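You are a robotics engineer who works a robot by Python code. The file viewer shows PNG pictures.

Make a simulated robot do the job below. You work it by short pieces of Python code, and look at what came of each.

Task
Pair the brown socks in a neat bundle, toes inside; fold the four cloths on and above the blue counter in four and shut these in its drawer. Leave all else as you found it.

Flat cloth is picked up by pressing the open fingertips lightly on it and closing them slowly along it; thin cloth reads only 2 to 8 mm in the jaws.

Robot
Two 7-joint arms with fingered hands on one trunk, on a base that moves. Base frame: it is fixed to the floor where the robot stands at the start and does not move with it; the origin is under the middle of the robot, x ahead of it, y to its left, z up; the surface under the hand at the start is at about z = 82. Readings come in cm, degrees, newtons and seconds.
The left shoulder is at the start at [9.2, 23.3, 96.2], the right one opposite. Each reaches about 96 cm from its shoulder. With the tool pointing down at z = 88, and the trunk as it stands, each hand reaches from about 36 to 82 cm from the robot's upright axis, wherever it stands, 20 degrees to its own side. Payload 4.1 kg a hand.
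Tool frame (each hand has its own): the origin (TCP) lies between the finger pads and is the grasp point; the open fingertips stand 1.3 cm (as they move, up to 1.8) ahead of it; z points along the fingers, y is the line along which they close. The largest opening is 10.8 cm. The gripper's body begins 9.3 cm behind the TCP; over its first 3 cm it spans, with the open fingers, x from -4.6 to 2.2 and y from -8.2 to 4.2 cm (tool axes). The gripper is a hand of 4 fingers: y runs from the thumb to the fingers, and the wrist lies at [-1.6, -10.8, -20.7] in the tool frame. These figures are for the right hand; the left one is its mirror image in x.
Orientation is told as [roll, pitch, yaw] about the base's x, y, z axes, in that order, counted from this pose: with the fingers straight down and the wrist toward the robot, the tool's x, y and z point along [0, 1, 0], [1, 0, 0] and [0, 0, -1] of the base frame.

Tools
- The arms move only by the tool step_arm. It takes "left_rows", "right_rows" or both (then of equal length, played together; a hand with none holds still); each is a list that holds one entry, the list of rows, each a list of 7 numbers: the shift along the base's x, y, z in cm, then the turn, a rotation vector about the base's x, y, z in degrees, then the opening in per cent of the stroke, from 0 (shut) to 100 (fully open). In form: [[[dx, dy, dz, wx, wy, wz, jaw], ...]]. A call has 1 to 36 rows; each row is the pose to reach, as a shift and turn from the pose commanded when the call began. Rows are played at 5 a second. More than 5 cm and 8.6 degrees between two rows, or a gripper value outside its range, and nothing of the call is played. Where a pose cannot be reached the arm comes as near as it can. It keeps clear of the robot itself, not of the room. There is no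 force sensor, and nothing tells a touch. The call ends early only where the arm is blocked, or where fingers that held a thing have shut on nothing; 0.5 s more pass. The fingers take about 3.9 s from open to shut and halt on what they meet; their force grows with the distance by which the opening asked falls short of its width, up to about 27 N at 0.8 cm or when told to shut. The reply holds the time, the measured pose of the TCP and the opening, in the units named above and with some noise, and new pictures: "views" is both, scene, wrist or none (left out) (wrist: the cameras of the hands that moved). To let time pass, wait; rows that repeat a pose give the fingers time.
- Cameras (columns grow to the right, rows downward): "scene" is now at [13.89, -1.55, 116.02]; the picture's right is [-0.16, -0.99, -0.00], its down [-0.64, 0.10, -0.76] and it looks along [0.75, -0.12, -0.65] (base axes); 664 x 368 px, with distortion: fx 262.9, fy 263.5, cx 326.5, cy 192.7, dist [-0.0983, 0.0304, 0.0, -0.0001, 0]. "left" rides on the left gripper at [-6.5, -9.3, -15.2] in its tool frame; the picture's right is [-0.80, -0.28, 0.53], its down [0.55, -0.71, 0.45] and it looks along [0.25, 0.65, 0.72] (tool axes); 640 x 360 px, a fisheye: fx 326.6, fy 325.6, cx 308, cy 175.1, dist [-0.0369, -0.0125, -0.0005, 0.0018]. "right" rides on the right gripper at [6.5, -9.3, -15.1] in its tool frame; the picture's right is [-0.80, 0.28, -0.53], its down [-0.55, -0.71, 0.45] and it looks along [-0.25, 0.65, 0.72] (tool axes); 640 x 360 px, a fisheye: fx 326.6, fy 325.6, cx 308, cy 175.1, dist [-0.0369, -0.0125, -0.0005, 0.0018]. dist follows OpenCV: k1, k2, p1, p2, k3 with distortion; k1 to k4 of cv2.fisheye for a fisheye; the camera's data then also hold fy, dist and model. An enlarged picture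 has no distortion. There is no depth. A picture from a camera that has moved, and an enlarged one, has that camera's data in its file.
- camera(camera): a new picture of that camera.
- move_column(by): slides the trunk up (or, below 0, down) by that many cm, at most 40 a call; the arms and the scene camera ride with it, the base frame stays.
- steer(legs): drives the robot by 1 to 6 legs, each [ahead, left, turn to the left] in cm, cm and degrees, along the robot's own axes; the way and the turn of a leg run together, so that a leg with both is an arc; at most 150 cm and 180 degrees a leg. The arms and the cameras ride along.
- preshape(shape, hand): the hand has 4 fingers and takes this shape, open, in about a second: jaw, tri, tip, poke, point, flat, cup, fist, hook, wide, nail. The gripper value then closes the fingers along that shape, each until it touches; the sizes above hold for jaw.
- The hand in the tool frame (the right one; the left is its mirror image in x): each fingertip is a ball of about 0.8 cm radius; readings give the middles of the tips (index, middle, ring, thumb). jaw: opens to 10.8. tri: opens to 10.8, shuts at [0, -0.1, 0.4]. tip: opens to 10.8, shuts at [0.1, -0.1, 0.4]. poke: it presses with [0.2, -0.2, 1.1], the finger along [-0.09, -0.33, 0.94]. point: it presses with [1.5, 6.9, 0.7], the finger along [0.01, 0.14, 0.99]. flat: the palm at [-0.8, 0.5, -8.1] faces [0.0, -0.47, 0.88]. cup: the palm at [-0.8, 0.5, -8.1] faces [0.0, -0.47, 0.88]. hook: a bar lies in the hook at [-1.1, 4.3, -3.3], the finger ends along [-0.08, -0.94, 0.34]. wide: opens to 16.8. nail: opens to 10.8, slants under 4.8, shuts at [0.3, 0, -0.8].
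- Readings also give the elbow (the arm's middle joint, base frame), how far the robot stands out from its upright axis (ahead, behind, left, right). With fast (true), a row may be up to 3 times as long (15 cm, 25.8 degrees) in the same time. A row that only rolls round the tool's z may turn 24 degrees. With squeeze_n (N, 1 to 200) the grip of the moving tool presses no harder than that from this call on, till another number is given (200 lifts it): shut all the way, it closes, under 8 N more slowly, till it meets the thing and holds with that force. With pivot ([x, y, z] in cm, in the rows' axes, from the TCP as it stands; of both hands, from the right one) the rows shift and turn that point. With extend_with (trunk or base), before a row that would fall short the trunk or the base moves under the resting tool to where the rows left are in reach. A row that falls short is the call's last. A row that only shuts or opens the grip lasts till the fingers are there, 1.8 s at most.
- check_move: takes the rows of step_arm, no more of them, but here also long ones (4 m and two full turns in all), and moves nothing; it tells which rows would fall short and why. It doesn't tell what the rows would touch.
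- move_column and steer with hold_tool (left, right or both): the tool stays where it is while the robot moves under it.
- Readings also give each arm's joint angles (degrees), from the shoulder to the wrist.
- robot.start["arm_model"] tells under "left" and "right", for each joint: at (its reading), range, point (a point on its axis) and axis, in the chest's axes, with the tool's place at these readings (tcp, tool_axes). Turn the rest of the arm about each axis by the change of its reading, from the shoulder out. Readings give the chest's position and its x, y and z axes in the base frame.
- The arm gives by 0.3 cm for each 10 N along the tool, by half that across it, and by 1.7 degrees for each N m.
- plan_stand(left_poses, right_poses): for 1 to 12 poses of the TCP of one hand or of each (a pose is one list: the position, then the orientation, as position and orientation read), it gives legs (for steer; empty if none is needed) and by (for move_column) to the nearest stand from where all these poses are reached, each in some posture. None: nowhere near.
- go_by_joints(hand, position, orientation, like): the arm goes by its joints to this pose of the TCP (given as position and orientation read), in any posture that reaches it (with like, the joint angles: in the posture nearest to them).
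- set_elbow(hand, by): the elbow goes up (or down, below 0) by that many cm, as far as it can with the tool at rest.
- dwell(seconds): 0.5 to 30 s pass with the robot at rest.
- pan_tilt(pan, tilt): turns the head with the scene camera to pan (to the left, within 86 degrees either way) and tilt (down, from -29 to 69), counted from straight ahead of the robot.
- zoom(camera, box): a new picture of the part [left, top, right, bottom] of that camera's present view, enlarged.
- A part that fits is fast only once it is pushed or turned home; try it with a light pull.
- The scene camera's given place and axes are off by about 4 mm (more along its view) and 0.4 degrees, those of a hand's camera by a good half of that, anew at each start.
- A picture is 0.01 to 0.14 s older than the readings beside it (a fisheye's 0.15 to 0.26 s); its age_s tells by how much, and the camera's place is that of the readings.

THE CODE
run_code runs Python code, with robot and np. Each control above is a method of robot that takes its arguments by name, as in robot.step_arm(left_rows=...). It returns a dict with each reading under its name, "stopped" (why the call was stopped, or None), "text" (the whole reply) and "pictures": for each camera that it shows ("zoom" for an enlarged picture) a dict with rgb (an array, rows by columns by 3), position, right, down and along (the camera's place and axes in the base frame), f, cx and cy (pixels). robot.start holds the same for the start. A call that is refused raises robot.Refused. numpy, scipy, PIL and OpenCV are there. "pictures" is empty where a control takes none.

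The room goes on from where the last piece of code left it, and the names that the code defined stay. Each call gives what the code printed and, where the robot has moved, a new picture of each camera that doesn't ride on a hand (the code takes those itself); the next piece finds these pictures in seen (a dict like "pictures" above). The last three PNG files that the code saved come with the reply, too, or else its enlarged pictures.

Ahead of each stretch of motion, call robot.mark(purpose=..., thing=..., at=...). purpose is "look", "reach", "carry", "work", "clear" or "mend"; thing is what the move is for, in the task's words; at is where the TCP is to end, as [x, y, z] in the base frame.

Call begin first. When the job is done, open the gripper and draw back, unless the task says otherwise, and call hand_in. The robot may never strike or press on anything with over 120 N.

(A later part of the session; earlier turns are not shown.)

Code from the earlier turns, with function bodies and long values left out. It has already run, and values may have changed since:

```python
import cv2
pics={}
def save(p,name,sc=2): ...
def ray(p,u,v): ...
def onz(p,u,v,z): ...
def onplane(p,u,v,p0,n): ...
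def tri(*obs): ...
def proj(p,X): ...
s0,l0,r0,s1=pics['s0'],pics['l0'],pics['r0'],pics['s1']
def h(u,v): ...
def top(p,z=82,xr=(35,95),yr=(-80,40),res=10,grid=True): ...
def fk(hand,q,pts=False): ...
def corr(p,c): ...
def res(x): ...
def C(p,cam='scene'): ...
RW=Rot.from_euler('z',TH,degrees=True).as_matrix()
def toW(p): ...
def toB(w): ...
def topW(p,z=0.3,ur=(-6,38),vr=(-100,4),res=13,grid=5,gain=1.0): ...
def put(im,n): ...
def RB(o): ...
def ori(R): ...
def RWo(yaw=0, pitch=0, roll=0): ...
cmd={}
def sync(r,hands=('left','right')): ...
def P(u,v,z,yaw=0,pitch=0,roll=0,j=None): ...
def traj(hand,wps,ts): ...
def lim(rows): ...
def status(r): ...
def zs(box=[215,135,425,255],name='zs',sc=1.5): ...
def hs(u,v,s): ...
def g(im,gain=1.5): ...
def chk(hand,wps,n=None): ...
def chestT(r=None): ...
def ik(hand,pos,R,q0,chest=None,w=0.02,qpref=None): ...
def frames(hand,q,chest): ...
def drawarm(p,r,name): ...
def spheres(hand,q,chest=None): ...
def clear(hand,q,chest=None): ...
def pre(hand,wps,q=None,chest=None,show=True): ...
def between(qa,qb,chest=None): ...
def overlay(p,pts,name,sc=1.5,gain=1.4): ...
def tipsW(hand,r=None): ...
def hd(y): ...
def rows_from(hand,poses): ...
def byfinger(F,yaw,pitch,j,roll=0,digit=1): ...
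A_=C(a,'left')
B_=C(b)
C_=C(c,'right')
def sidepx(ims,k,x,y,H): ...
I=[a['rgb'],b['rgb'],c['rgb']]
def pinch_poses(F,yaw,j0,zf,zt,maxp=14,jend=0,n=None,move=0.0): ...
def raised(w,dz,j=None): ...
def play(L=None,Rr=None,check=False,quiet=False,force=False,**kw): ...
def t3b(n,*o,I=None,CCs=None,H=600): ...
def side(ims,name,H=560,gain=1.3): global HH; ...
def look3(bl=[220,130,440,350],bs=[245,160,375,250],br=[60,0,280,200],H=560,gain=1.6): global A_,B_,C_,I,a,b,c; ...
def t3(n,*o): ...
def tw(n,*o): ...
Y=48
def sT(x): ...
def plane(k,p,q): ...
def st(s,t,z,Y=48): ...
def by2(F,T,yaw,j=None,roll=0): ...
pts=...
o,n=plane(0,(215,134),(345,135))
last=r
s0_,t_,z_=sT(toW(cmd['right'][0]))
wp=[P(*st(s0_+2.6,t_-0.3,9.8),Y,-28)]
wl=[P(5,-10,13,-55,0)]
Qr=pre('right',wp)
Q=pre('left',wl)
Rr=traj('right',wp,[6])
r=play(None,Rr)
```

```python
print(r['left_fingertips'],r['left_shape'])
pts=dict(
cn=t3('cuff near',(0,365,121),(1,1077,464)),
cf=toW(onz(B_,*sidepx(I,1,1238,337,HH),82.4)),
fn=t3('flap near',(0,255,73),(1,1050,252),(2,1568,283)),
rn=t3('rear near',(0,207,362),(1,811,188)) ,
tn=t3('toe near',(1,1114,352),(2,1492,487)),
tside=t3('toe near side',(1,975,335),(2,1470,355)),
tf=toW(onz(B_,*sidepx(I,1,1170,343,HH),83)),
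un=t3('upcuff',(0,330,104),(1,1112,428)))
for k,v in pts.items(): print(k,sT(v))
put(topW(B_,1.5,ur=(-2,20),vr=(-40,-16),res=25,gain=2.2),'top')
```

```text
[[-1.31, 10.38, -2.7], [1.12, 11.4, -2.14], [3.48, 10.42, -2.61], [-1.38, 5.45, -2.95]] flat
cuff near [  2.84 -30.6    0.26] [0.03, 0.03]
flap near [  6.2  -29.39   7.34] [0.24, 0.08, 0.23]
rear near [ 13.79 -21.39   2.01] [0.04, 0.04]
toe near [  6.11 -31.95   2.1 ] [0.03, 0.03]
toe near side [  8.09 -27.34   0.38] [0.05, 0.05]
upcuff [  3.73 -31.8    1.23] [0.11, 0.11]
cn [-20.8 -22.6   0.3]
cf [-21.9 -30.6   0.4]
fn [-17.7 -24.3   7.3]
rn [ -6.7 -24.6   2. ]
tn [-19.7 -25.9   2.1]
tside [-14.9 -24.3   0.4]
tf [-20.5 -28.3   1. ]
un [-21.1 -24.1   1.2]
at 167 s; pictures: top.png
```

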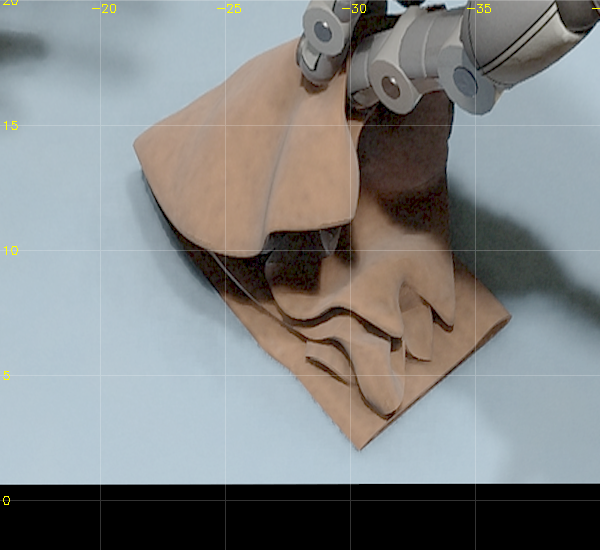

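```python
def flat(F,yaw,pitch,roll=0):
    R=RWo(yaw,pitch,roll);return [toB(F)-R@np.array([1.12,11.4,-2.14]),R,None]
for yaw,p in ((-42,0),(-50,5),(-55,8)):
    wl=[flat(st(-16.5,-18,7.5),yaw-8,p),flat(st(-17,-26.8,3.8),yaw,p),flat(st(-17,-26.8,1.5),yaw,p),flat(st(-14,-26.8,1.5),yaw,p)]
    Q=pre('left',wl);print(chk('left',wl),[between(q,last['right_joint angles']) for q in Q])
```

```text
l [ 117   51 -147  144  -15  -30  128] 2.1 {'wall': (29.8, 'upper'), 'rail': (34.9, 'palm'), 'hang': (32.9, 'knuckle'), 'top': (9.6, 'thumb')}
l [ 114   34 -138  139    3  -47  133] 0.0 {'wall': (25.2, 'upper'), 'rail': (32.1, 'palm'), 'hang': (27.8, 'palm'), 'top': (5.2, 'thumb')}
l [ 112   31 -139  137    1  -48  135] 0.0 {'wall': (24.2, 'upper'), 'rail': (33.0, 'wrist'), 'hang': (28.9, 'palm'), 'top': (3.3, 'thumb')}
l [ 112   35 -141  135   -3  -44  134] 0.0 {'wall': (24.8, 'upper'), 'rail': (32.3, 'wrist'), 'hang': (28.7, 'palm'), 'top': (2.3, 'thumb')}
['left hand would fall short: row 1 (row 1: joint 3, 4 at its end (1 is at the shoulder); short by 4.2 cm and 7.0 degrees; another posture of the arm reaches the last pose; with extend_with the robot looks for a place from which the rows are in reach)'] [(12.8, 'knuckle', 'knuckle'), (5.7, 'knuckle', 'thumb'), (6.6, 'knuckle', 'tcp'), (6.7, 'knuckle', 'tcp')]
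l [  33   24  -28  144   63 -115   25] 3.9 {'wall': (27.2, 'wrist'), 'rail': (30.0, 'wrist'), 'hang': (30.2, 'palm'), 'top': (9.5, 'thumb')}
l [  32   16  -43  140   33 -110   28] 0.0 {'wall': (25.8, 'knuckle'), 'rail': (28.8, 'wrist'), 'hang': (26.6, 'palm'), 'top': (5.9, 'thumb')}
l [  29   17  -45  138   30 -107   25] 0.0 {'wall': (25.8, 'knuckle'), 'rail': (29.7, 'wrist'), 'hang': (27.6, 'palm'), 'top': (3.7, 'thumb')}
l [  29   20  -41  137   33 -105   23] 0.0 {'wall': (23.8, 'knuckle'), 'rail': (29.6, 'wrist'), 'hang': (27.6, 'palm'), 'top': (3.4, 'thumb')}
['left hand would fall short: row 1 (row 1: joint 3, 4 at its end (1 is at the shoulder); short by 2.1 cm and 3.0 degrees; another posture of the arm reaches the last pose; with extend_with the robot looks for a place from which the rows are in reach)'] [(10.4, 'palm', 'knuckle'), (5.1, 'knuckle', 'tcp'), (5.7, 'knuckle', 'tcp'), (6.1, 'knuckle', 'tcp')]
l [  35   26  -27  144   67 -115   23] 2.9 {'wall': (26.9, 'wrist'), 'rail': (29.6, 'wrist'), 'hang': (30.3, 'palm'), 'top': (10.3, 'thumb')}
l [  35   18  -41  138   41 -111   25] 0.0 {'wall': (24.9, 'knuckle'), 'rail': (26.9, 'wrist'), 'hang': (25.8, 'palm'), 'top': (6.5, 'thumb')}
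l [  32   19  -43  137   38 -108   23] 0.0 {'wall': (24.9, 'knuckle'), 'rail': (27.8, 'wrist'), 'hang': (26.8, 'palm'), 'top': (4.2, 'thumb')}
l [  32   21  -39  135   41 -106   20] 0.0 {'wall': (22.9, 'knuckle'), 'rail': (27.8, 'wrist'), 'hang': (26.9, 'palm'), 'top': (4.2, 'thumb')}
['left hand would fall short: row 1 (row 1: joint 3, 4 at its end (1 is at the shoulder); short by 1.0 cm and 1.0 degrees; another posture of the arm reaches the last pose; with extend_with the robot looks for a place from which the rows are in reach)'] [(10.6, 'palm', 'knuckle'), (4.6, 'knuckle', 'tcp'), (5.1, 'knuckle', 'tcp'), (5.8, 'knuckle', 'tcp')]
at 167 s; pictures: scene
```

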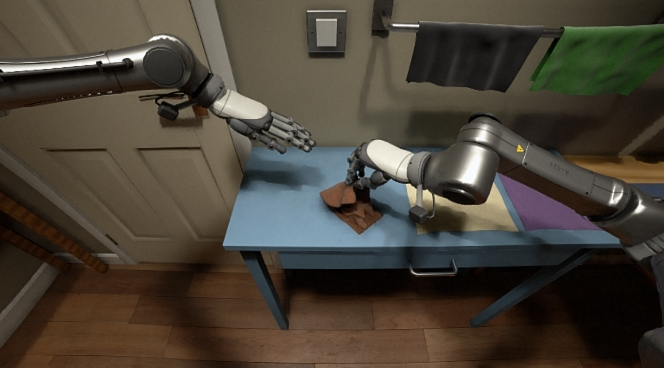

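```python
r=robot.steer(legs=[[-8,0,0]],hold_tool='both');last=r;status(r);sync(r)
for yaw,p in ((-46,3),):
    wl=[flat(st(-16.5,-18,7.5),yaw-8,p),flat(st(-17,-26.8,3.8),yaw,p),flat(st(-17,-26.8,1.5),yaw,p),flat(st(-14,-26.8,1.5),yaw,p)]
    Q=pre('left',wl);print(chk('left',wl),[between(q,last['right_joint angles']) for q in Q])
print(chk('right',[P(*st(-21,-27,5),48,-36)]))
```

```text
left W [13.1  -8.93 13.97] rpy [  0.2   -0.2  -85.11] w 0.0 err [ 0.1   0.07 -0.03] elbowW [-12.66  24.66  36.1 ] q [81.6, 61.2, -69.4, 101.3, 115.6, -58.7, -33.7]
   tipsW [[12.67, -19.38, 16.7], [15.18, -20.19, 16.15], [17.45, -19.01, 16.63], [12.18, -14.47, 16.93]]
right W [ 10.34 -29.39   9.88] rpy [  0.2  -27.9   47.69] w 0.0 err [ 0.16 -0.04  0.08] elbowW [-17.05 -74.16  20.5 ] q [50.0, 57.6, -45.9, 110.9, -118.4, 35.1, -164.0]
   tipsW [[10.06, -28.24, 9.7], [11.61, -29.56, 9.63], [12.43, -31.26, 9.72], [9.95, -29.72, 9.13]]
t 169.4 stopped None chest [-50.45 -23.35  30.12]
l [  87   64 -102  144   42  -46   64] 0.0 {'wall': (31.6, 'knuckle'), 'rail': (35.1, 'palm'), 'hang': (33.3, 'knuckle'), 'top': (11.1, 'thumb')}
l [  86   48 -101  131   39  -51   76] 0.0 {'wall': (26.4, 'knuckle'), 'rail': (29.5, 'wrist'), 'hang': (27.1, 'palm'), 'top': (5.6, 'thumb')}
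l [  84   47 -103  129   35  -50   77] 0.0 {'wall': (26.4, 'knuckle'), 'rail': (30.3, 'wrist'), 'hang': (28.1, 'palm'), 'top': (3.5, 'thumb')}
l [  84   50 -103  128   37  -47   73] 0.0 {'wall': (24.4, 'knuckle'), 'rail': (30.0, 'wrist'), 'hang': (28.1, 'palm'), 'top': (3.0, 'thumb')}
['every row is in reach'] [(13.4, 'knuckle', 'knuckle'), (5.6, 'knuckle', 'tcp'), (6.2, 'knuckle', 'tcp'), (6.5, 'knuckle', 'tcp')]
['every row is in reach']
at 169 s; pictures: scene
```

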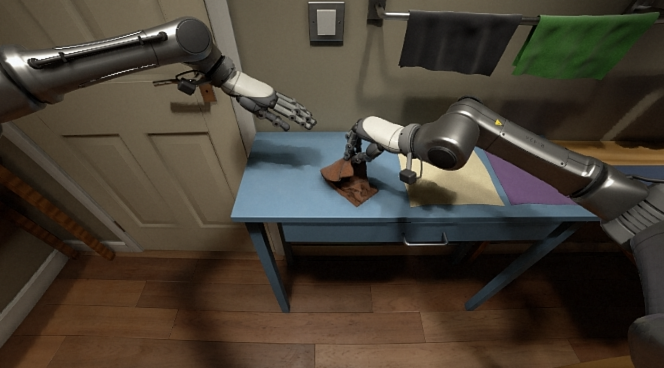

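```python
yaw,p=-46,2
wl=[flat(st(-16,-20,6.5),yaw-8,p+2),flat(st(-17,-26.6,3.8),yaw,p),flat(st(-17,-26.9,1.65),yaw,p)]
robot.mark(purpose='mend',thing='the toe of the brown sock',at=wl[-1][0].tolist())
L=traj('left',wl,[10,15,19])
r=play(L,None)
look3(bl=[200,60,420,260],bs=[305,150,395,220],br=[180,130,380,350],gain=2.0,H=640)
```

```text
left W [ -0.16 -23.21  -0.02] rpy [  0.     2.1  -46.11] w 0.0 err [-0.   -0.05  0.07] elbowW [-9.63 19.16 23.5 ] q [67.6, 45.7, -83.5, 130.6, 38.3, -63.1, 62.4]
   tipsW [[6.15, -31.67, 2.3], [8.6, -30.7, 1.7], [9.63, -28.37, 2.21], [2.7, -28.17, 2.73]]
right W [ 10.32 -29.43   9.89] rpy [  0.3  -27.9   47.69] w 0.0 err [-0.02 -0.05  0.01] elbowW [-17.05 -74.16  20.5 ] q [50.1, 57.6, -45.9, 110.8, -118.3, 35.2, -164.1]
   tipsW [[10.05, -28.29, 9.71], [11.6, -29.6, 9.64], [12.42, -31.3, 9.73], [9.94, -29.77, 9.14]]
t 173.7 stopped None chest [-50.51 -23.4   30.05]
at 175 s; pictures: scene, a.png
```

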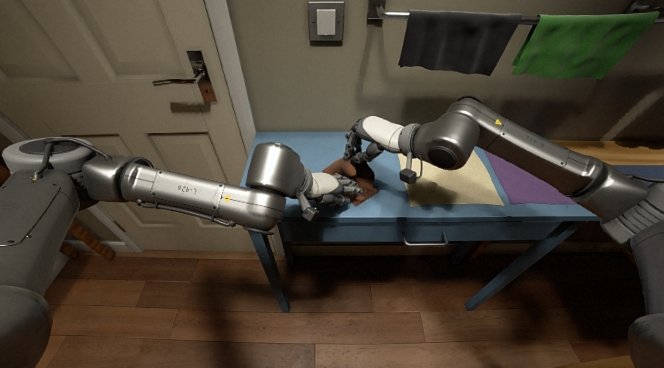

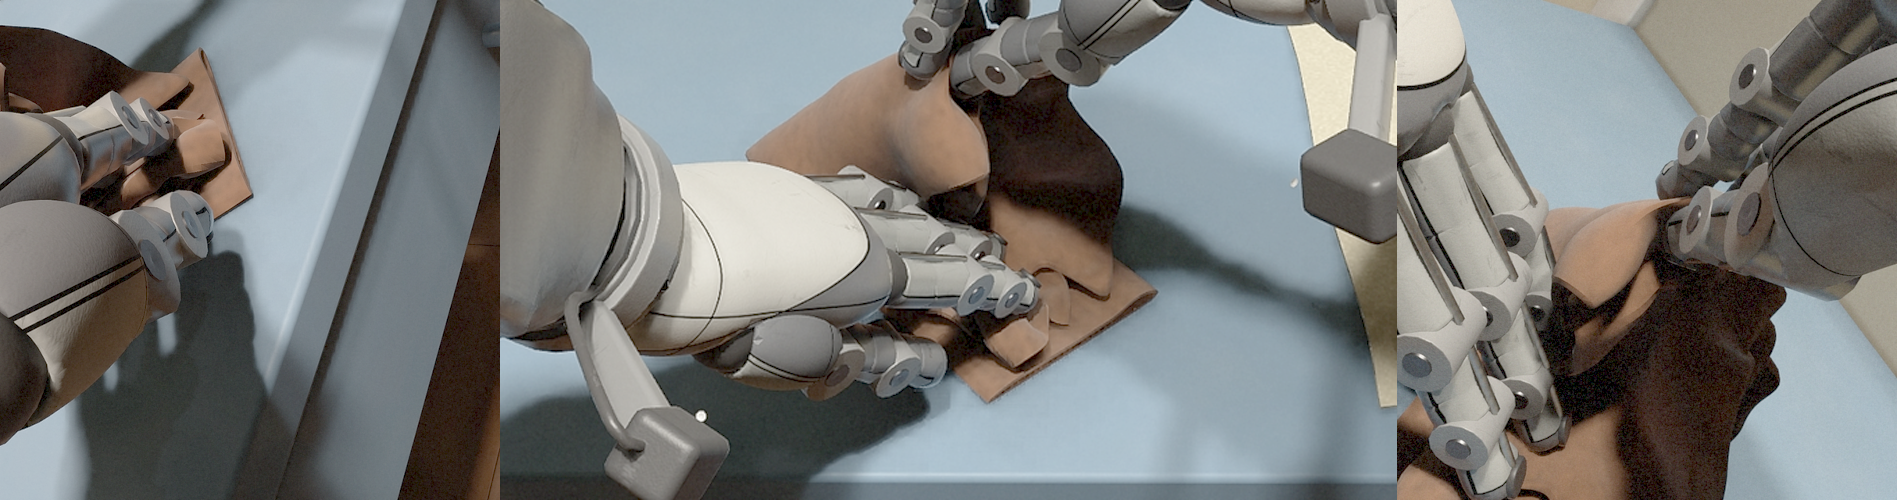

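```python
wl=[flat(st(-17,-26.9,1.55),yaw,p),flat(st(-14,-26.9,1.55),yaw,p),flat(st(-14,-26.9,1.55),yaw,p)]
wr=[P(*st(-15.2,-27.2,9.9),48,-28),P(*st(-17.5,-27.4,8.6),48,-31),P(*st(-20.2,-27.6,6.0),48,-35)]
L=traj('left',wl,[2,9,14]);Rr=traj('right',wr,[2,9,14])
r=play(L,Rr)
look3(bl=[200,60,420,260],bs=[305,150,395,220],br=[140,110,380,350],gain=2.0,H=640)
```

```text
left W [  1.82 -21.02  -0.16] rpy [  0.     2.1  -46.21] w 0.0 err [-0.03 -0.09  0.03] elbowW [-10.48  20.9   24.4 ] q [67.5, 48.9, -83.1, 128.8, 40.4, -59.2, 58.7]
   tipsW [[8.12, -29.49, 2.16], [10.78, -28.52, 1.62], [11.61, -26.2, 2.07], [4.67, -25.99, 2.59]]
right W [  6.99 -33.4    6.04] rpy [  0.1  -35.3   48.09] w 0.0 err [-0.01  0.08  0.04] elbowW [-22.17 -78.66  22.2 ] q [44.7, 67.4, -52.8, 116.8, -131.6, 16.6, -152.0]
   tipsW [[6.72, -32.25, 5.95], [8.28, -33.54, 5.89], [9.11, -35.24, 5.89], [6.67, -33.66, 5.23]]
t 178.9 stopped None chest [-50.53 -23.43  30.07]
at 179 s; pictures: scene, a.png
```

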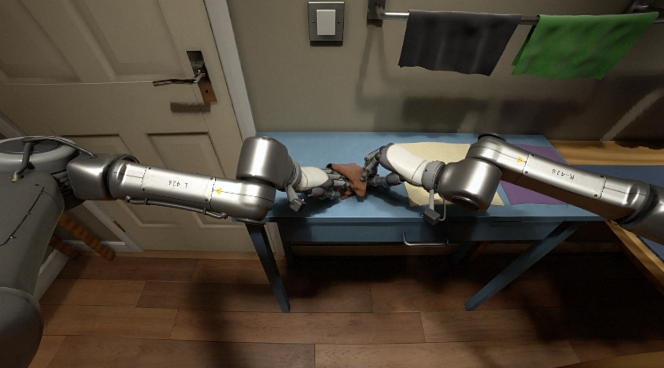

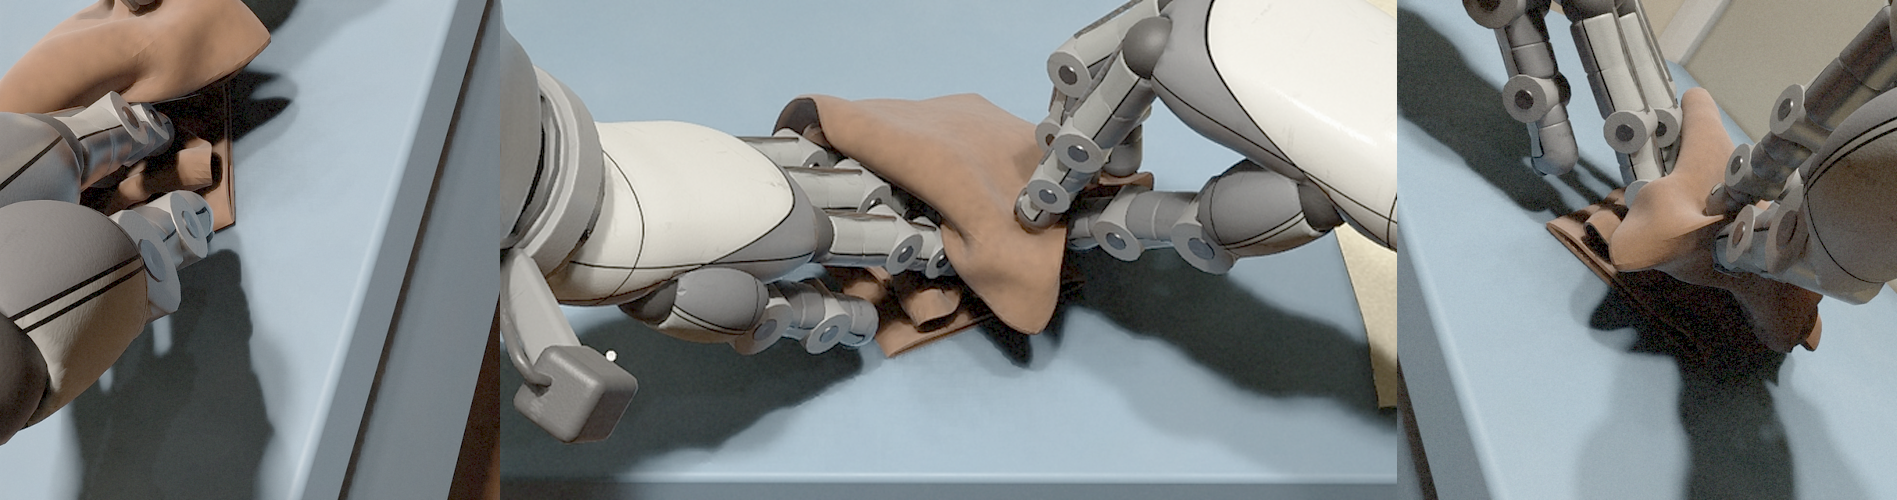

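```python
cn=t3('cuff near',(0,236,226),(1,888,356),(2,1547,226))
e1=toW(onz(A_,*sidepx(I,0,229,85,HH),82.3));e2=toW(onz(B_,*sidepx(I,1,1082,288,HH),82.3));e3=toW(onz(C_,*sidepx(I,2,1700,345,HH),82.3))
n1=toW(onz(B_,*sidepx(I,1,850,290,HH),82.3))
fn=t3('flap near',(0,270,40),(1,1030,332),(2,1615,265))
rn=t3('rear near',(1,790,105),(2,1695,90))
for k,v in dict(cn=cn,e1=e1,e2=e2,e3=e3,n1=n1,fn=fn,rn=rn).items(): print(k,v,sT(v))
look3(bl=[260,20,420,180],bs=[325,155,385,205],br=[200,170,380,350],gain=2.6,H=640)
```

```text
cuff near [  5.22 -27.1   -0.04] [0.11, 0.1, 0.01]
flap near [  3.94 -31.86   2.83] [0.11, 0.15, 0.07]
rear near [ 11.56 -23.61   6.34] [0.05, 0.05]
cn [  5.22 -27.1   -0.04] [-16.6 -22.   -0. ]
e1 [  7.6  -32.68   0.3 ] [-19.2 -27.5   0.3]
e2 [  8.3  -34.22   0.3 ] [-19.9 -29.1   0.3]
e3 [  9.   -33.79   0.3 ] [-19.1 -29.3   0.3]
n1 [  8.2  -25.78   0.3 ] [-13.7 -23.3   0.3]
fn [  3.94 -31.86   2.83] [-21.  -24.2   2.8]
rn [ 11.56 -23.61   6.34] [ -9.8 -24.4   6.3]
at 179 s; pictures: a.png
```

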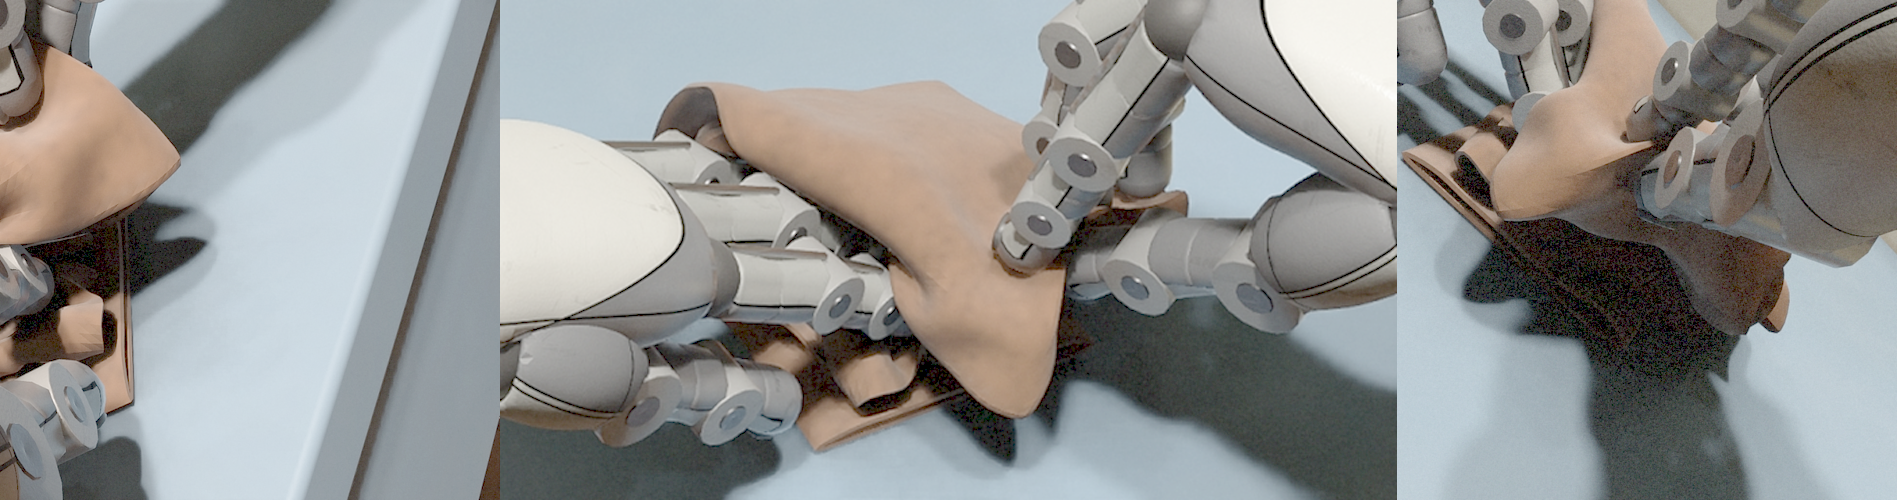

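```python
wl=[flat(st(-14,-26.5,2.4),yaw,p),flat(st(-14.3,-22.5,3.4),yaw,p),flat(st(-14.3,-18,5.5),yaw-4,p),flat(st(-10,-13,11),yaw-22,p)]
wr=[P(7.0,-33.4,6.0,48,-35),P(6.8,-33.0,5.8,44,-35),P(6.3,-32.2,4.8,35,-36),P(6.1,-31.8,3.9,30,-36)]
L=traj('left',wl,[3,7,11,17]);Rr=traj('right',wr,[3,7,12,17])
r=play(L,Rr)
look3(bl=[200,40,440,260],bs=[305,150,395,220],br=[140,110,380,350],gain=2.0,H=640)
```

```text
left W [-2.38 -6.    9.31] rpy [  0.     1.9  -67.91] w 0.0 err [-0.01 -0.08  0.05] elbowW [-22.42  32.47  38.8 ] q [80.2, 80.6, -85.0, 139.9, 81.4, -39.5, 11.4]
   tipsW [[0.4, -16.18, 11.54], [3.08, -16.28, 11.07], [4.8, -14.42, 11.57], [-1.57, -11.65, 12.08]]
right W [  6.12 -31.72   3.98] rpy [ -0.1  -35.8   30.09] w 0.0 err [0.02 0.08 0.08] elbowW [-25.37 -73.64   9.  ] q [26.7, 49.6, -32.5, 128.7, -160.9, 48.2, -138.6]
   tipsW [[6.23, -30.54, 3.89], [7.31, -32.26, 3.84], [7.56, -34.14, 3.84], [5.75, -31.87, 3.16]]
t 183.7 stopped None chest [-50.58 -23.32  30.33]
at 186 s; pictures: scene, a.png
```

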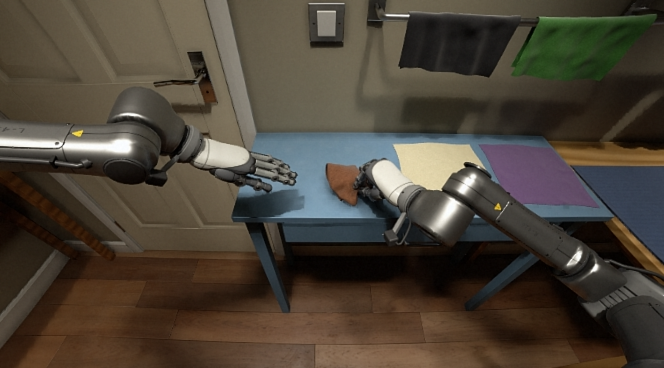

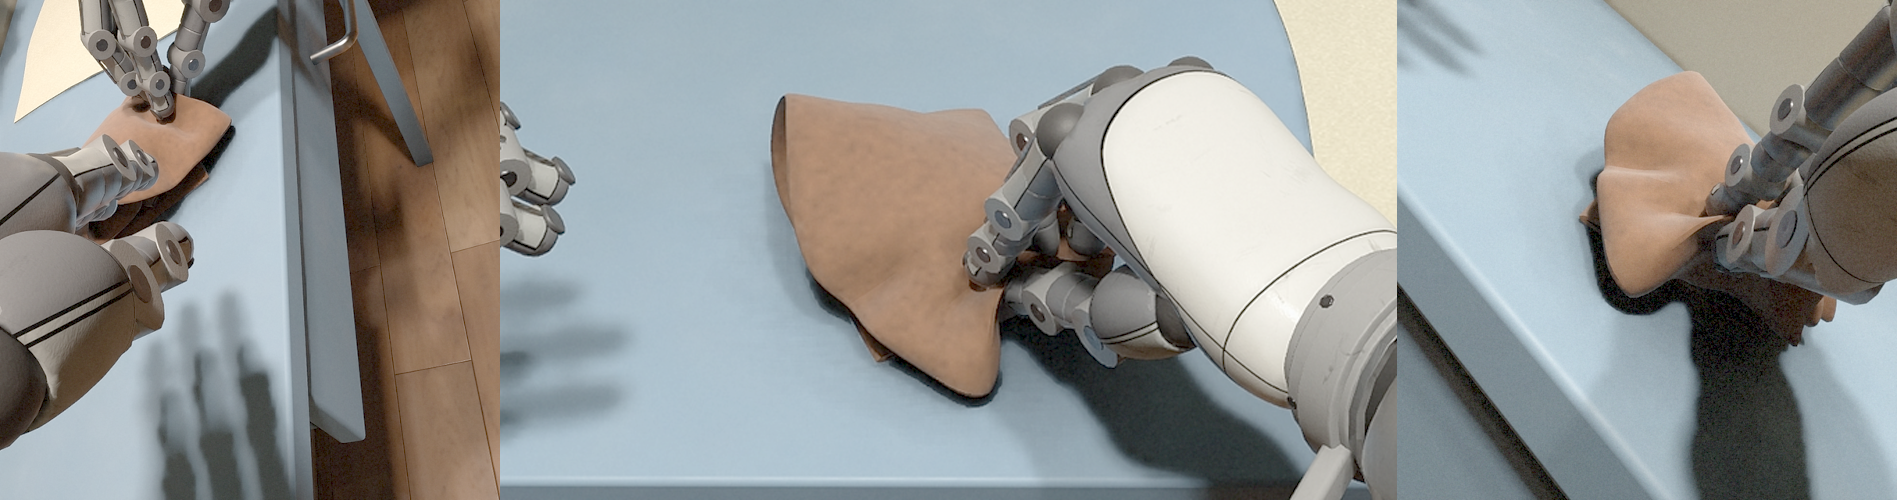

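```python
robot.mark(purpose='clear',thing='the bundle of brown socks',at=toB([-1,-44,12]).tolist())
T=np.array([5.7,-31.9,3.15])
wr=[byfinger(T+[-0.3,-0.15,-0.1],30,-36,16,digit=-1),byfinger(T+[-2.4,-1.6,0],30,-34,36,digit=-1),P(1,-37,8,28,-24,j=45),P(-1,-45,12,26,-12,j=50)]
Rr=traj('right',wr,[4,8,12,16])
r=play(None,Rr)
look3(bl=[230,70,390,230],bs=[315,150,385,215],br=[140,90,340,290],gain=2.0,H=640)
put(topW(B_,2.5,ur=(-2,22),vr=(-44,-18),res=25,gain=1.8),'top')
```

```text
left W [-2.37 -6.03  9.31] rpy [  0.     1.9  -67.91] w 0.0 err [-0.01 -0.11  0.05] elbowW [-22.42  32.47  38.8 ] q [80.2, 80.5, -85.0, 139.9, 81.5, -39.5, 11.4]
   tipsW [[0.4, -16.21, 11.54], [3.09, -16.31, 11.07], [4.8, -14.45, 11.57], [-1.56, -11.68, 12.08]]
right W [ -0.99 -44.99  12.09] rpy [  0.2  -12.2   26.09] w 5.28 err [0.01 0.01 0.09] elbowW [-28.72 -82.65  26.1 ] q [34.2, 77.5, -23.2, 133.0, -117.3, 61.0, -142.5]
   tipsW [[1.74, -42.67, 12.39], [2.48, -44.3, 12.41], [3.3, -45.99, 12.67], [-3.83, -46.79, 11.06]]
t 190.2 stopped None chest [-50.6  -23.37  30.33]
at 190 s; pictures: scene, a.png, top.png
```

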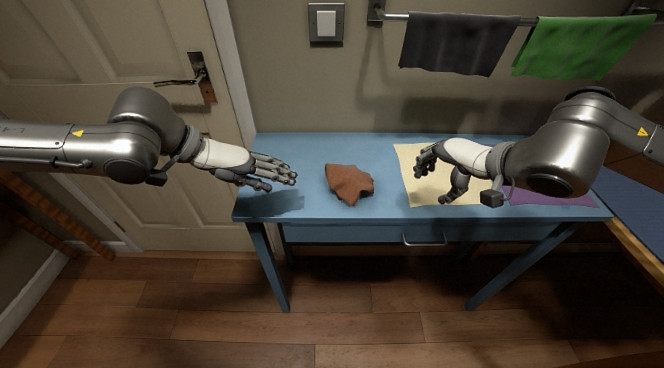

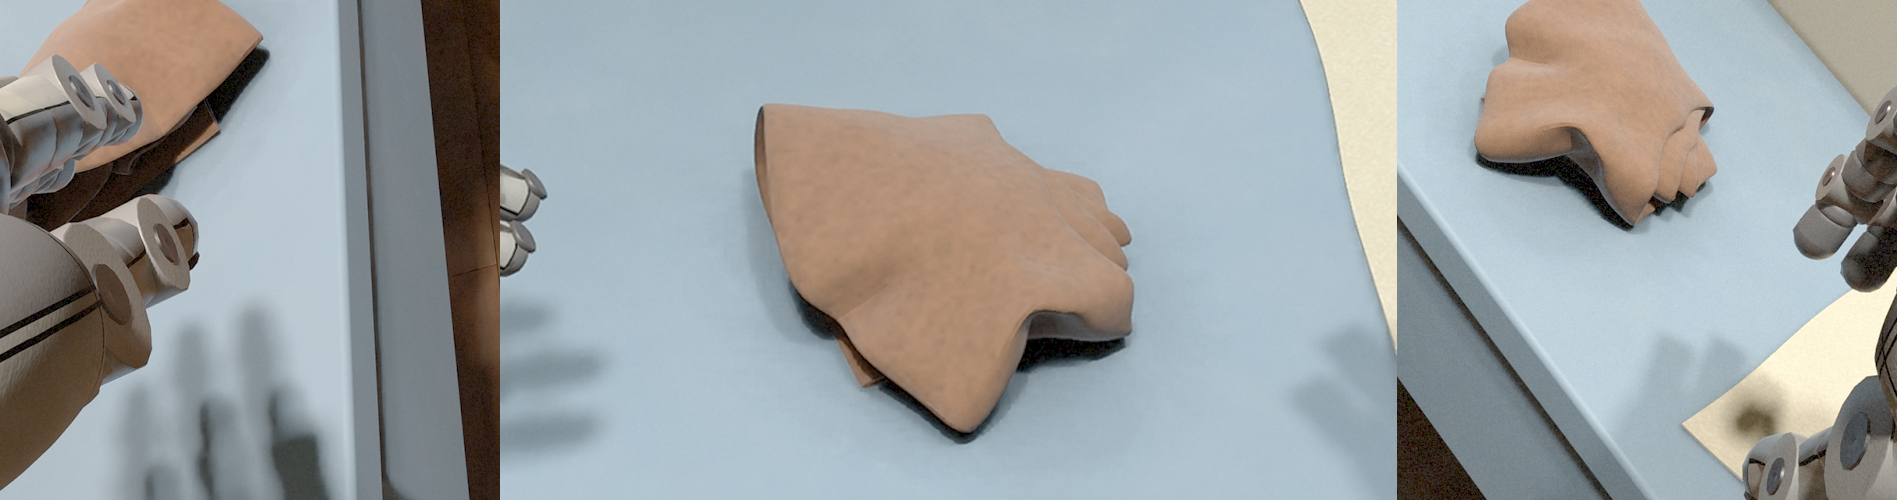

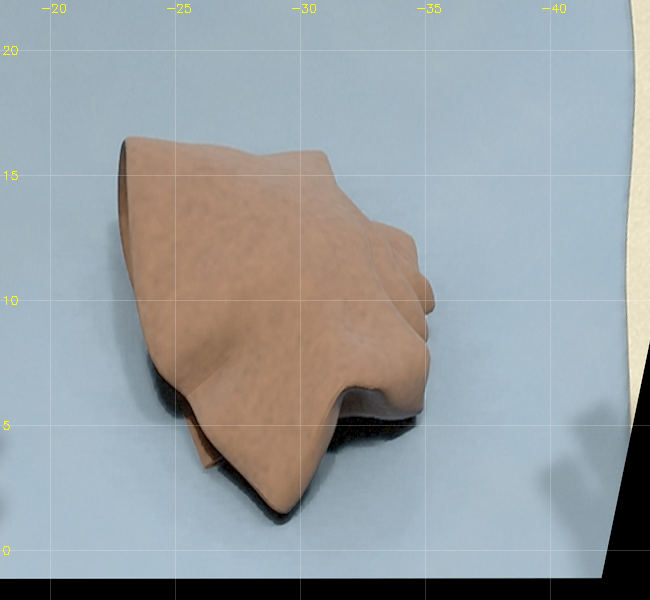

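```python
robot.mark(purpose='look',thing='the floor beside the blue counter',at=cmd['right'][0].tolist())
r=robot.pan_tilt(pan=-48,tilt=52);last=r
pics['s3']=r['pictures']['scene'];put(cv2.resize(g(pics['s3']['rgb'],1.8),None,fx=2,fy=2,interpolation=cv2.INTER_CUBIC),'s3')
put(topW(C(pics['s3']),-82,ur=(-110,30),vr=(-160,10),res=5,grid=10,gain=1.8),'top')
```

```text
at 192 s; pictures: scene, s3.png, top.png
```

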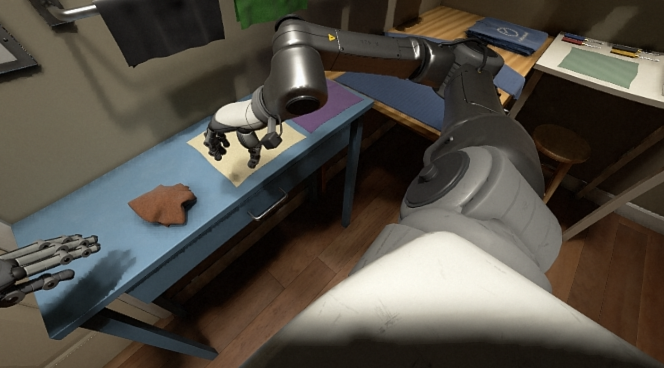

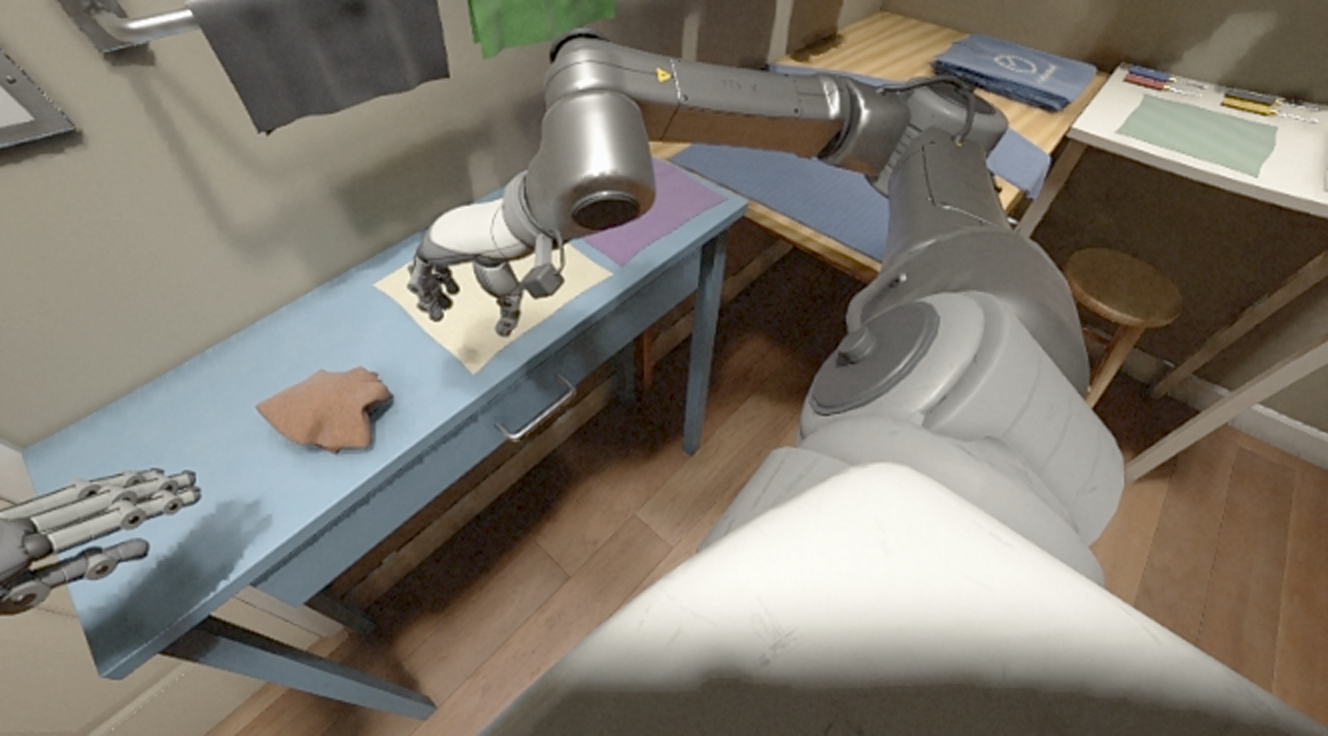

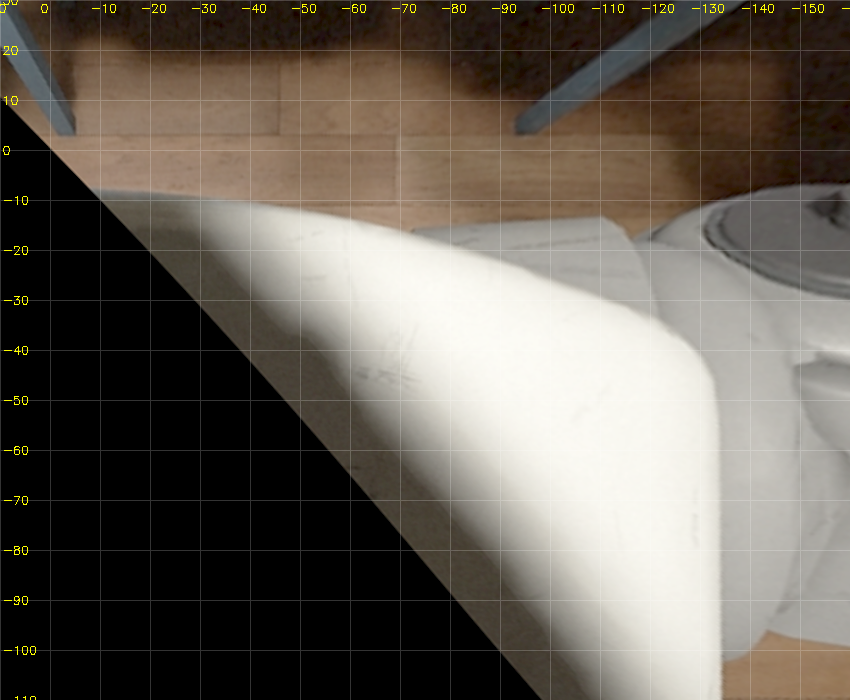

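```python
r=robot.pan_tilt(pan=-10,tilt=50);last=r;pics['s4']=r['pictures']['scene']
b=robot.zoom(camera='scene',box=[340,200,440,260])['pictures']['zoom'];B_=C(b)
a=robot.zoom(camera='left',box=[330,30,450,150])['pictures']['zoom'];A_=C(a,'left')
I=[a['rgb'],b['rgb']];side(I,'a',H=600,gain=1.6)
def hook(Bp,yaw,pitch,j=None):
    R=RWo(yaw,pitch,0);return [toB(Bp)-R@np.array([-1.1,4.3,-3.3]),R,j]
for q0 in (last['right_joint angles'],[30,70,-40,120,60,-50,30]):
    pre('right',[hook([-3,-48.7,-2],0,-50),hook([-3,-48.7,-7.4],0,-50),hook([-14,-48.7,-7.4],0,-50),hook([-25,-48.7,-7.4],0,-50)],q=q0)
print(chk('right',[hook([-3,-48.7,-2],0,-50),hook([-3,-48.7,-7.4],0,-50),hook([-14,-48.7,-7.4],0,-50),hook([-25,-48.7,-7.4],0,-50)]))
```

```text
r [ -26   21    0  124 -164   11 -172] 1.7 {'wall': (35.7, 'tcp'), 'rail': (45.4, 'knuckle'), 'hang': (36.9, 'knuckle'), 'top': (4.7, 'knuckle')}
r [ -25   21   -4  115 -164    2 -172] 2.0 {'wall': (35.7, 'tcp'), 'rail': (49.7, 'knuckle'), 'hang': (40.6, 'knuckle'), 'top': (4.6, 'knuckle')}
r [ -41   23   -5  121 -164   -8 -172] 2.1 {'wall': (46.7, 'tcp'), 'rail': (56.8, 'knuckle'), 'hang': (48.9, 'knuckle'), 'top': (15.6, 'knuckle')}
r [ -57   25   -7  122 -164  -23 -172] 2.3 {'wall': (57.7, 'tcp'), 'rail': (64.9, 'knuckle'), 'hang': (58.0, 'knuckle'), 'top': (26.7, 'knuckle')}
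r [  3  57 -64 117 -71 -65 114] 0.0 {'wall': (35.9, 'tcp'), 'rail': (45.6, 'knuckle'), 'hang': (37.1, 'knuckle'), 'top': (5.0, 'knuckle')}
r [  3  53 -65 108 -76 -64 122] 0.0 {'wall': (35.9, 'tcp'), 'rail': (49.9, 'knuckle'), 'hang': (40.8, 'knuckle'), 'top': (5.0, 'knuckle')}
r [ -6  57 -71 114 -86 -73 123] 0.0 {'wall': (46.9, 'tcp'), 'rail': (57.0, 'knuckle'), 'hang': (49.1, 'knuckle'), 'top': (16.0, 'knuckle')}
r [-15  58 -77 114 -97 -82 125] 0.0 {'wall': (57.9, 'tcp'), 'rail': (63.4, 'upper'), 'hang': (58.3, 'knuckle'), 'top': (27.0, 'knuckle')}
['right hand would fall short: row 1, 2, 3, 4 (row 1: joint 5, 7 at its end (1 is at the shoulder); short by 4.4 cm and 11.0 degrees; another posture of the arm reaches the last pose; with extend_with the robot looks for a place from which the rows are in reach)']
at 193 s; pictures: scene, a.png
```

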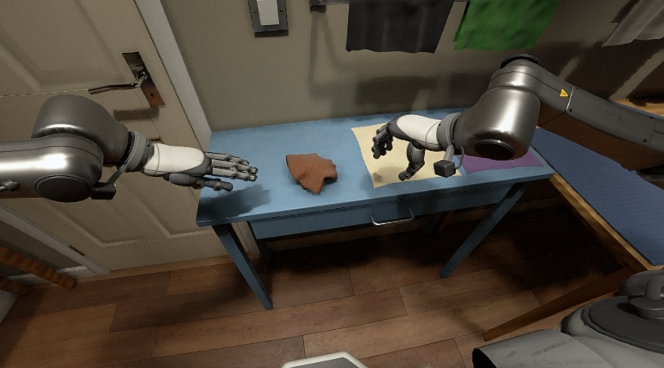

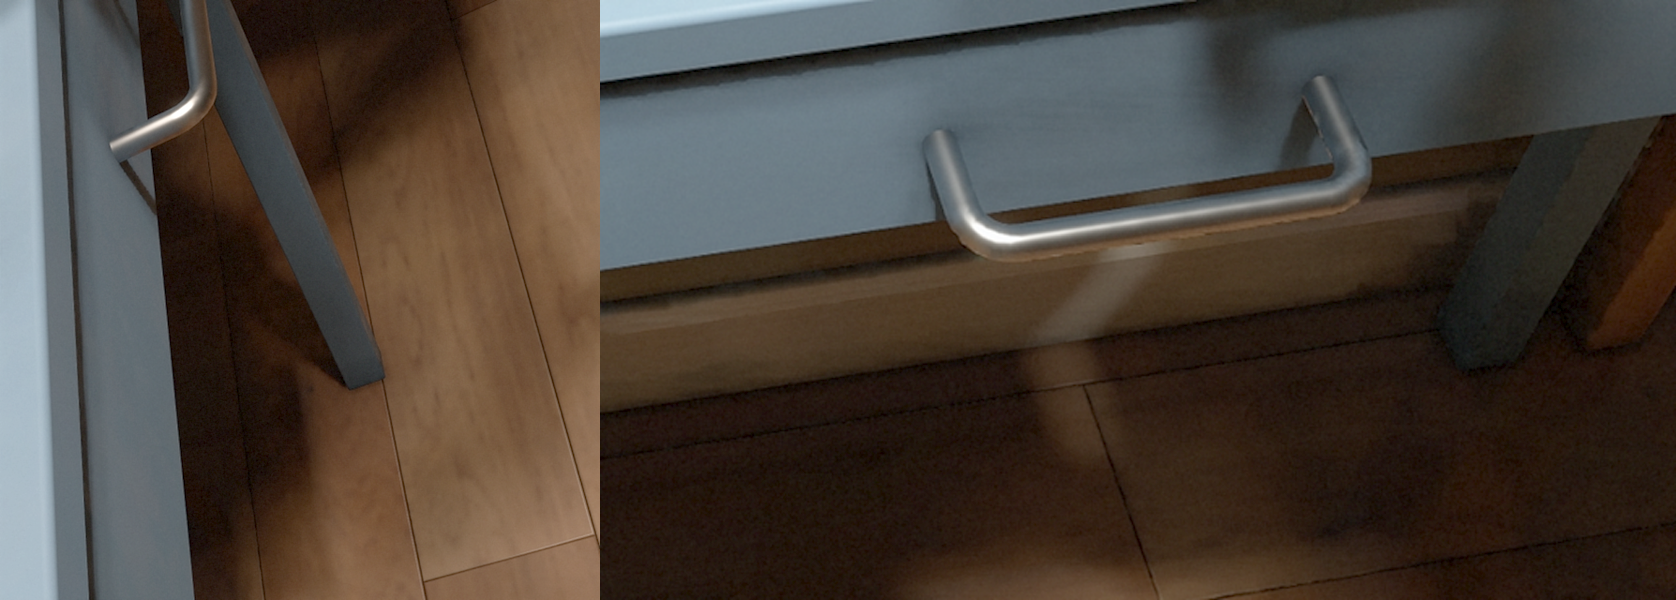

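```python
s4=C(pics['s4'])
t3('post L',(0,117,152),(1,936,142))
t3('bend L',(0,198,103),(1,985,237))
tw('post R',(B_,*sidepx(I,1,1318,88,HH)),(C(s0),*h(790,463)),(C(r0,'right'),*h(110,357)))
tw('bend R',(B_,*sidepx(I,1,1350,185,HH)),(C(s0),*h(801,489)),(C(r0,'right'),*h(72,407)))
for px in [(700,0),(1000,250)]: pass
for px in [(1050,232),(1150,218),(1280,200)]: print('bar',toW(onz(B_,*sidepx(I,1,*px,HH),74.6)))
print('face top',toW(onplane(B_,*sidepx(I,1,800,72,HH),toB([0.8,0,0]),RW[:,0])),'bottom',toW(onplane(B_,*sidepx(I,1,800,242,HH),toB([0.8,0,0]),RW[:,0])))
print('drawer left',toW(onplane(s4,249,240,toB([0.8,0,0]),RW[:,0])))
print('table leg foot',toW(onz(s4,487,338,0)),'table corner',toW(onz(s4,655,266,77)),toW(onz(s4,560,178,77)))
print('base front',toW(onz(s4,315,357,25)),toW(onz(s4,283,367,25)),toW(onz(s4,345,352,25)))
qa=np.array(last['right_joint angles'])
for tgt in [hook([-7,-48.7,3],0,-45),P(-8,-52,12,15,-25)]:
    qb,e,Pp=ik('right',tgt[0],tgt[1],[30,70,-60,125,0,-50,80]);print('target',np.round(qb),e)
    for f in np.linspace(0,1,9):
        q=qa*(1-f)+qb*f;t,R=fk('right',q);cp,cR=chestT()
        print('  ',toW(cR@t+cp),{k:v[0] for k,v in clear('right',q).items()},between(last['left_joint angles'],q))
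```

```text
post L [  0.29 -43.26  -7.68] [0.04, 0.04]
bend L [ -2.99 -43.67  -7.56] [0.04, 0.04]
post R [  0.31 -54.31  -7.48] [0.11, 0.07, 0.09]
bend R [ -3.05 -53.8   -7.41] [0.08, 0.05, 0.08]
bar [ -3.19 -45.39  -7.4 ]
bar [ -3.21 -48.17  -7.4 ]
bar [ -3.25 -51.81  -7.4 ]
face top [  0.8  -39.21  -4.11] bottom [  0.8  -39.96 -12.57]
drawer left [  0.8   -9.73 -12.39]
table leg foot [ -28.87 -102.21  -82.  ] table corner [ -27.81 -105.59   -5.  ] [   1.27 -104.4    -5.  ]
base front [-24.44 -22.68 -57.  ] [-25.79 -11.06 -57.  ] [-24.67 -33.64 -57.  ]
target [  9.  66. -76. 133. -63. -77. 108.] 0.0002635296011369
   [ -1.25 -44.88  12.3 ] {'wall': 31.1, 'rail': 25.6, 'hang': 20.3, 'top': 15.1} (31.1, 'knuckle', 'knuckle')
   [ -5.35 -36.53  11.96] {'wall': 34.2, 'rail': 28.8, 'hang': 24.2, 'top': 13.9} (25.1, 'knuckle', 'tcp')
   [ -7.76 -31.54  14.86] {'wall': 36.4, 'rail': 31.4, 'hang': 26.4, 'top': 11.8} (20.3, 'knuckle', 'tcp')
   [ -7.36 -30.58  17.95] {'wall': 38.3, 'rail': 32.6, 'hang': 29.1, 'top': 13.1} (18.8, 'knuckle', 'tcp')
   [ -5.09 -32.85  18.4 ] {'wall': 38.4, 'rail': 32.5, 'hang': 28.5, 'top': 12.4} (19.6, 'knuckle', 'tcp')
   [ -3.01 -36.66  15.27] {'wall': 36.3, 'rail': 32.4, 'hang': 26.7, 'top': 12.5} (23.1, 'knuckle', 'tcp')
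   [ -2.68 -40.56   9.64] {'wall': 35.8, 'rail': 33.9, 'hang': 27.1, 'top': 9.8} (26.1, 'knuckle', 'knuckle')
   [ -4.4  -44.07   3.33] {'wall': 36.6, 'rail': 39.1, 'hang': 31.4, 'top': 8.6} (30.0, 'knuckle', 'knuckle')
   [ -7.71 -47.6   -2.37] {'wall': 40.3, 'rail': 44.5, 'hang': 37.2, 'top': 10.0} (36.8, 'knuckle', 'knuckle')
target [-33. 147. -20. 144. -53. -54. 168.] 0.47870152738784716
   [ -1.25 -44.88  12.3 ] {'wall': 31.1, 'rail': 25.6, 'hang': 20.3, 'top': 15.1} (31.1, 'knuckle', 'knuckle')
   [ -5.04 -43.05  12.8 ] {'wall': 34.7, 'rail': 29.0, 'hang': 24.0, 'top': 15.2} (31.4, 'knuckle', 'tcp')
   [ -6.64 -42.64  15.16] {'wall': 37.1, 'rail': 32.0, 'hang': 26.7, 'top': 14.1} (31.0, 'knuckle', 'tcp')
   [ -6.39 -44.35  17.21] {'wall': 39.7, 'rail': 32.7, 'hang': 29.3, 'top': 15.5} (32.1, 'knuckle', 'tcp')
   [ -5.76 -47.55  17.47] {'wall': 39.1, 'rail': 33.6, 'hang': 28.6, 'top': 16.5} (33.6, 'knuckle', 'tcp')
   [ -6.03 -50.71  15.98] {'wall': 39.3, 'rail': 33.9, 'hang': 28.9, 'top': 18.4} (36.4, 'knuckle', 'knuckle')
   [ -7.2  -52.49  13.9 ] {'wall': 38.9, 'rail': 34.2, 'hang': 28.8, 'top': 18.4} (36.9, 'knuckle', 'knuckle')
   [ -8.13 -52.66  12.4 ] {'wall': 39.2, 'rail': 33.8, 'hang': 29.6, 'top': 18.0} (37.3, 'knuckle', 'knuckle')
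   [ -7.8  -52.18  11.92] {'wall': 39.5, 'rail': 33.0, 'hang': 28.8, 'top': 17.5} (39.4, 'knuckle', 'knuckle')
at 193 s; pictures: none, as the robot has not moved
```

```python
robot.mark(purpose='reach',thing='the drawer handle',at=hook([-3.1,-48.7,-7.5],0,-50)[0].tolist())
r=robot.preshape(shape='hook',hand='right');last=r;cmd['right'][2]=100.;print(r['right_fingertips'],r['right_gripper_width'])
tgt=hook([-7.5,-48.7,1.5],0,-47)
qb,e,Pp=ik('right',tgt[0],tgt[1],[9,66,-76,133,-63,-77,108]);print(qb,e)
r=robot.go_by_joints(hand='right',position=tgt[0].tolist(),orientation=ori(tgt[1]).tolist(),like=qb.tolist());last=r;sync(r,['right']);status(r)
print(r['right_fingertips'])
c=robot.camera(camera='right')['pictures']['right'];pics['rh']=c;save(c,'a',1.5)
for p_ in (-47,-55,-62):
    w=hook([-3.1,-48.7,-7.5],0,p_);print(p_,toW(np.array(r['right_fingertips'])@w[1].T+w[0]))
```

```text
[[0.88, 5.19, -1.23], [-1.08, 4.27, -0.84], [-3.07, 3.61, -1.61], [1.23, 4.63, -2.19]] 3.99
[  8.53  64.41 -76.65 129.25 -67.   -76.81 111.63] 2.4681508223144815e-05
left W [-2.38 -6.02  9.31] rpy [  0.     1.9  -67.91] w 0.0 err [-0.02 -0.11  0.05] elbowW [-22.42  32.47  38.7 ] q [80.4, 80.6, -84.9, 139.8, 81.9, -39.6, 11.2]
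   tipsW [[0.39, -16.21, 11.54], [3.08, -16.31, 11.07], [4.79, -14.45, 11.57], [-1.57, -11.68, 12.08]]
right W [ -8.07 -47.69  -3.92] rpy [ -0.   -46.9   -0.01] w 3.99 err [0. 0. 0.] elbowW [-38.4  -80.41  11.5 ] q [8.5, 64.7, -76.9, 129.9, -67.0, -77.2, 111.2]
   tipsW [[-5.7, -46.77, 0.62], [-6.18, -48.85, -0.32], [-7.01, -50.75, -0.26], [-6.97, -46.61, 0.52]]
t 199.5 stopped None chest [-50.68 -23.36  30.15]
[[0.92, 4.93, -1.38], [-1.16, 3.92, -1.08], [-3.06, 3.39, -1.73], [1.08, 3.99, -2.24]]
-47 [[ -1.27 -46.68  -8.35]
 [ -1.74 -48.76  -9.29]
 [ -2.57 -50.66  -9.24]
 [ -2.54 -46.52  -8.45]]
-55 [[ -1.17 -46.68  -8.09]
 [ -1.5  -48.76  -9.08]
 [ -2.34 -50.66  -9.15]
 [ -2.41 -46.52  -8.36]]
-62 [[ -1.11 -46.68  -7.85]
 [ -1.32 -48.76  -8.88]
 [ -2.14 -50.66  -9.04]
 [ -2.31 -46.52  -8.27]]
at 200 s; pictures: scene, a.png
```

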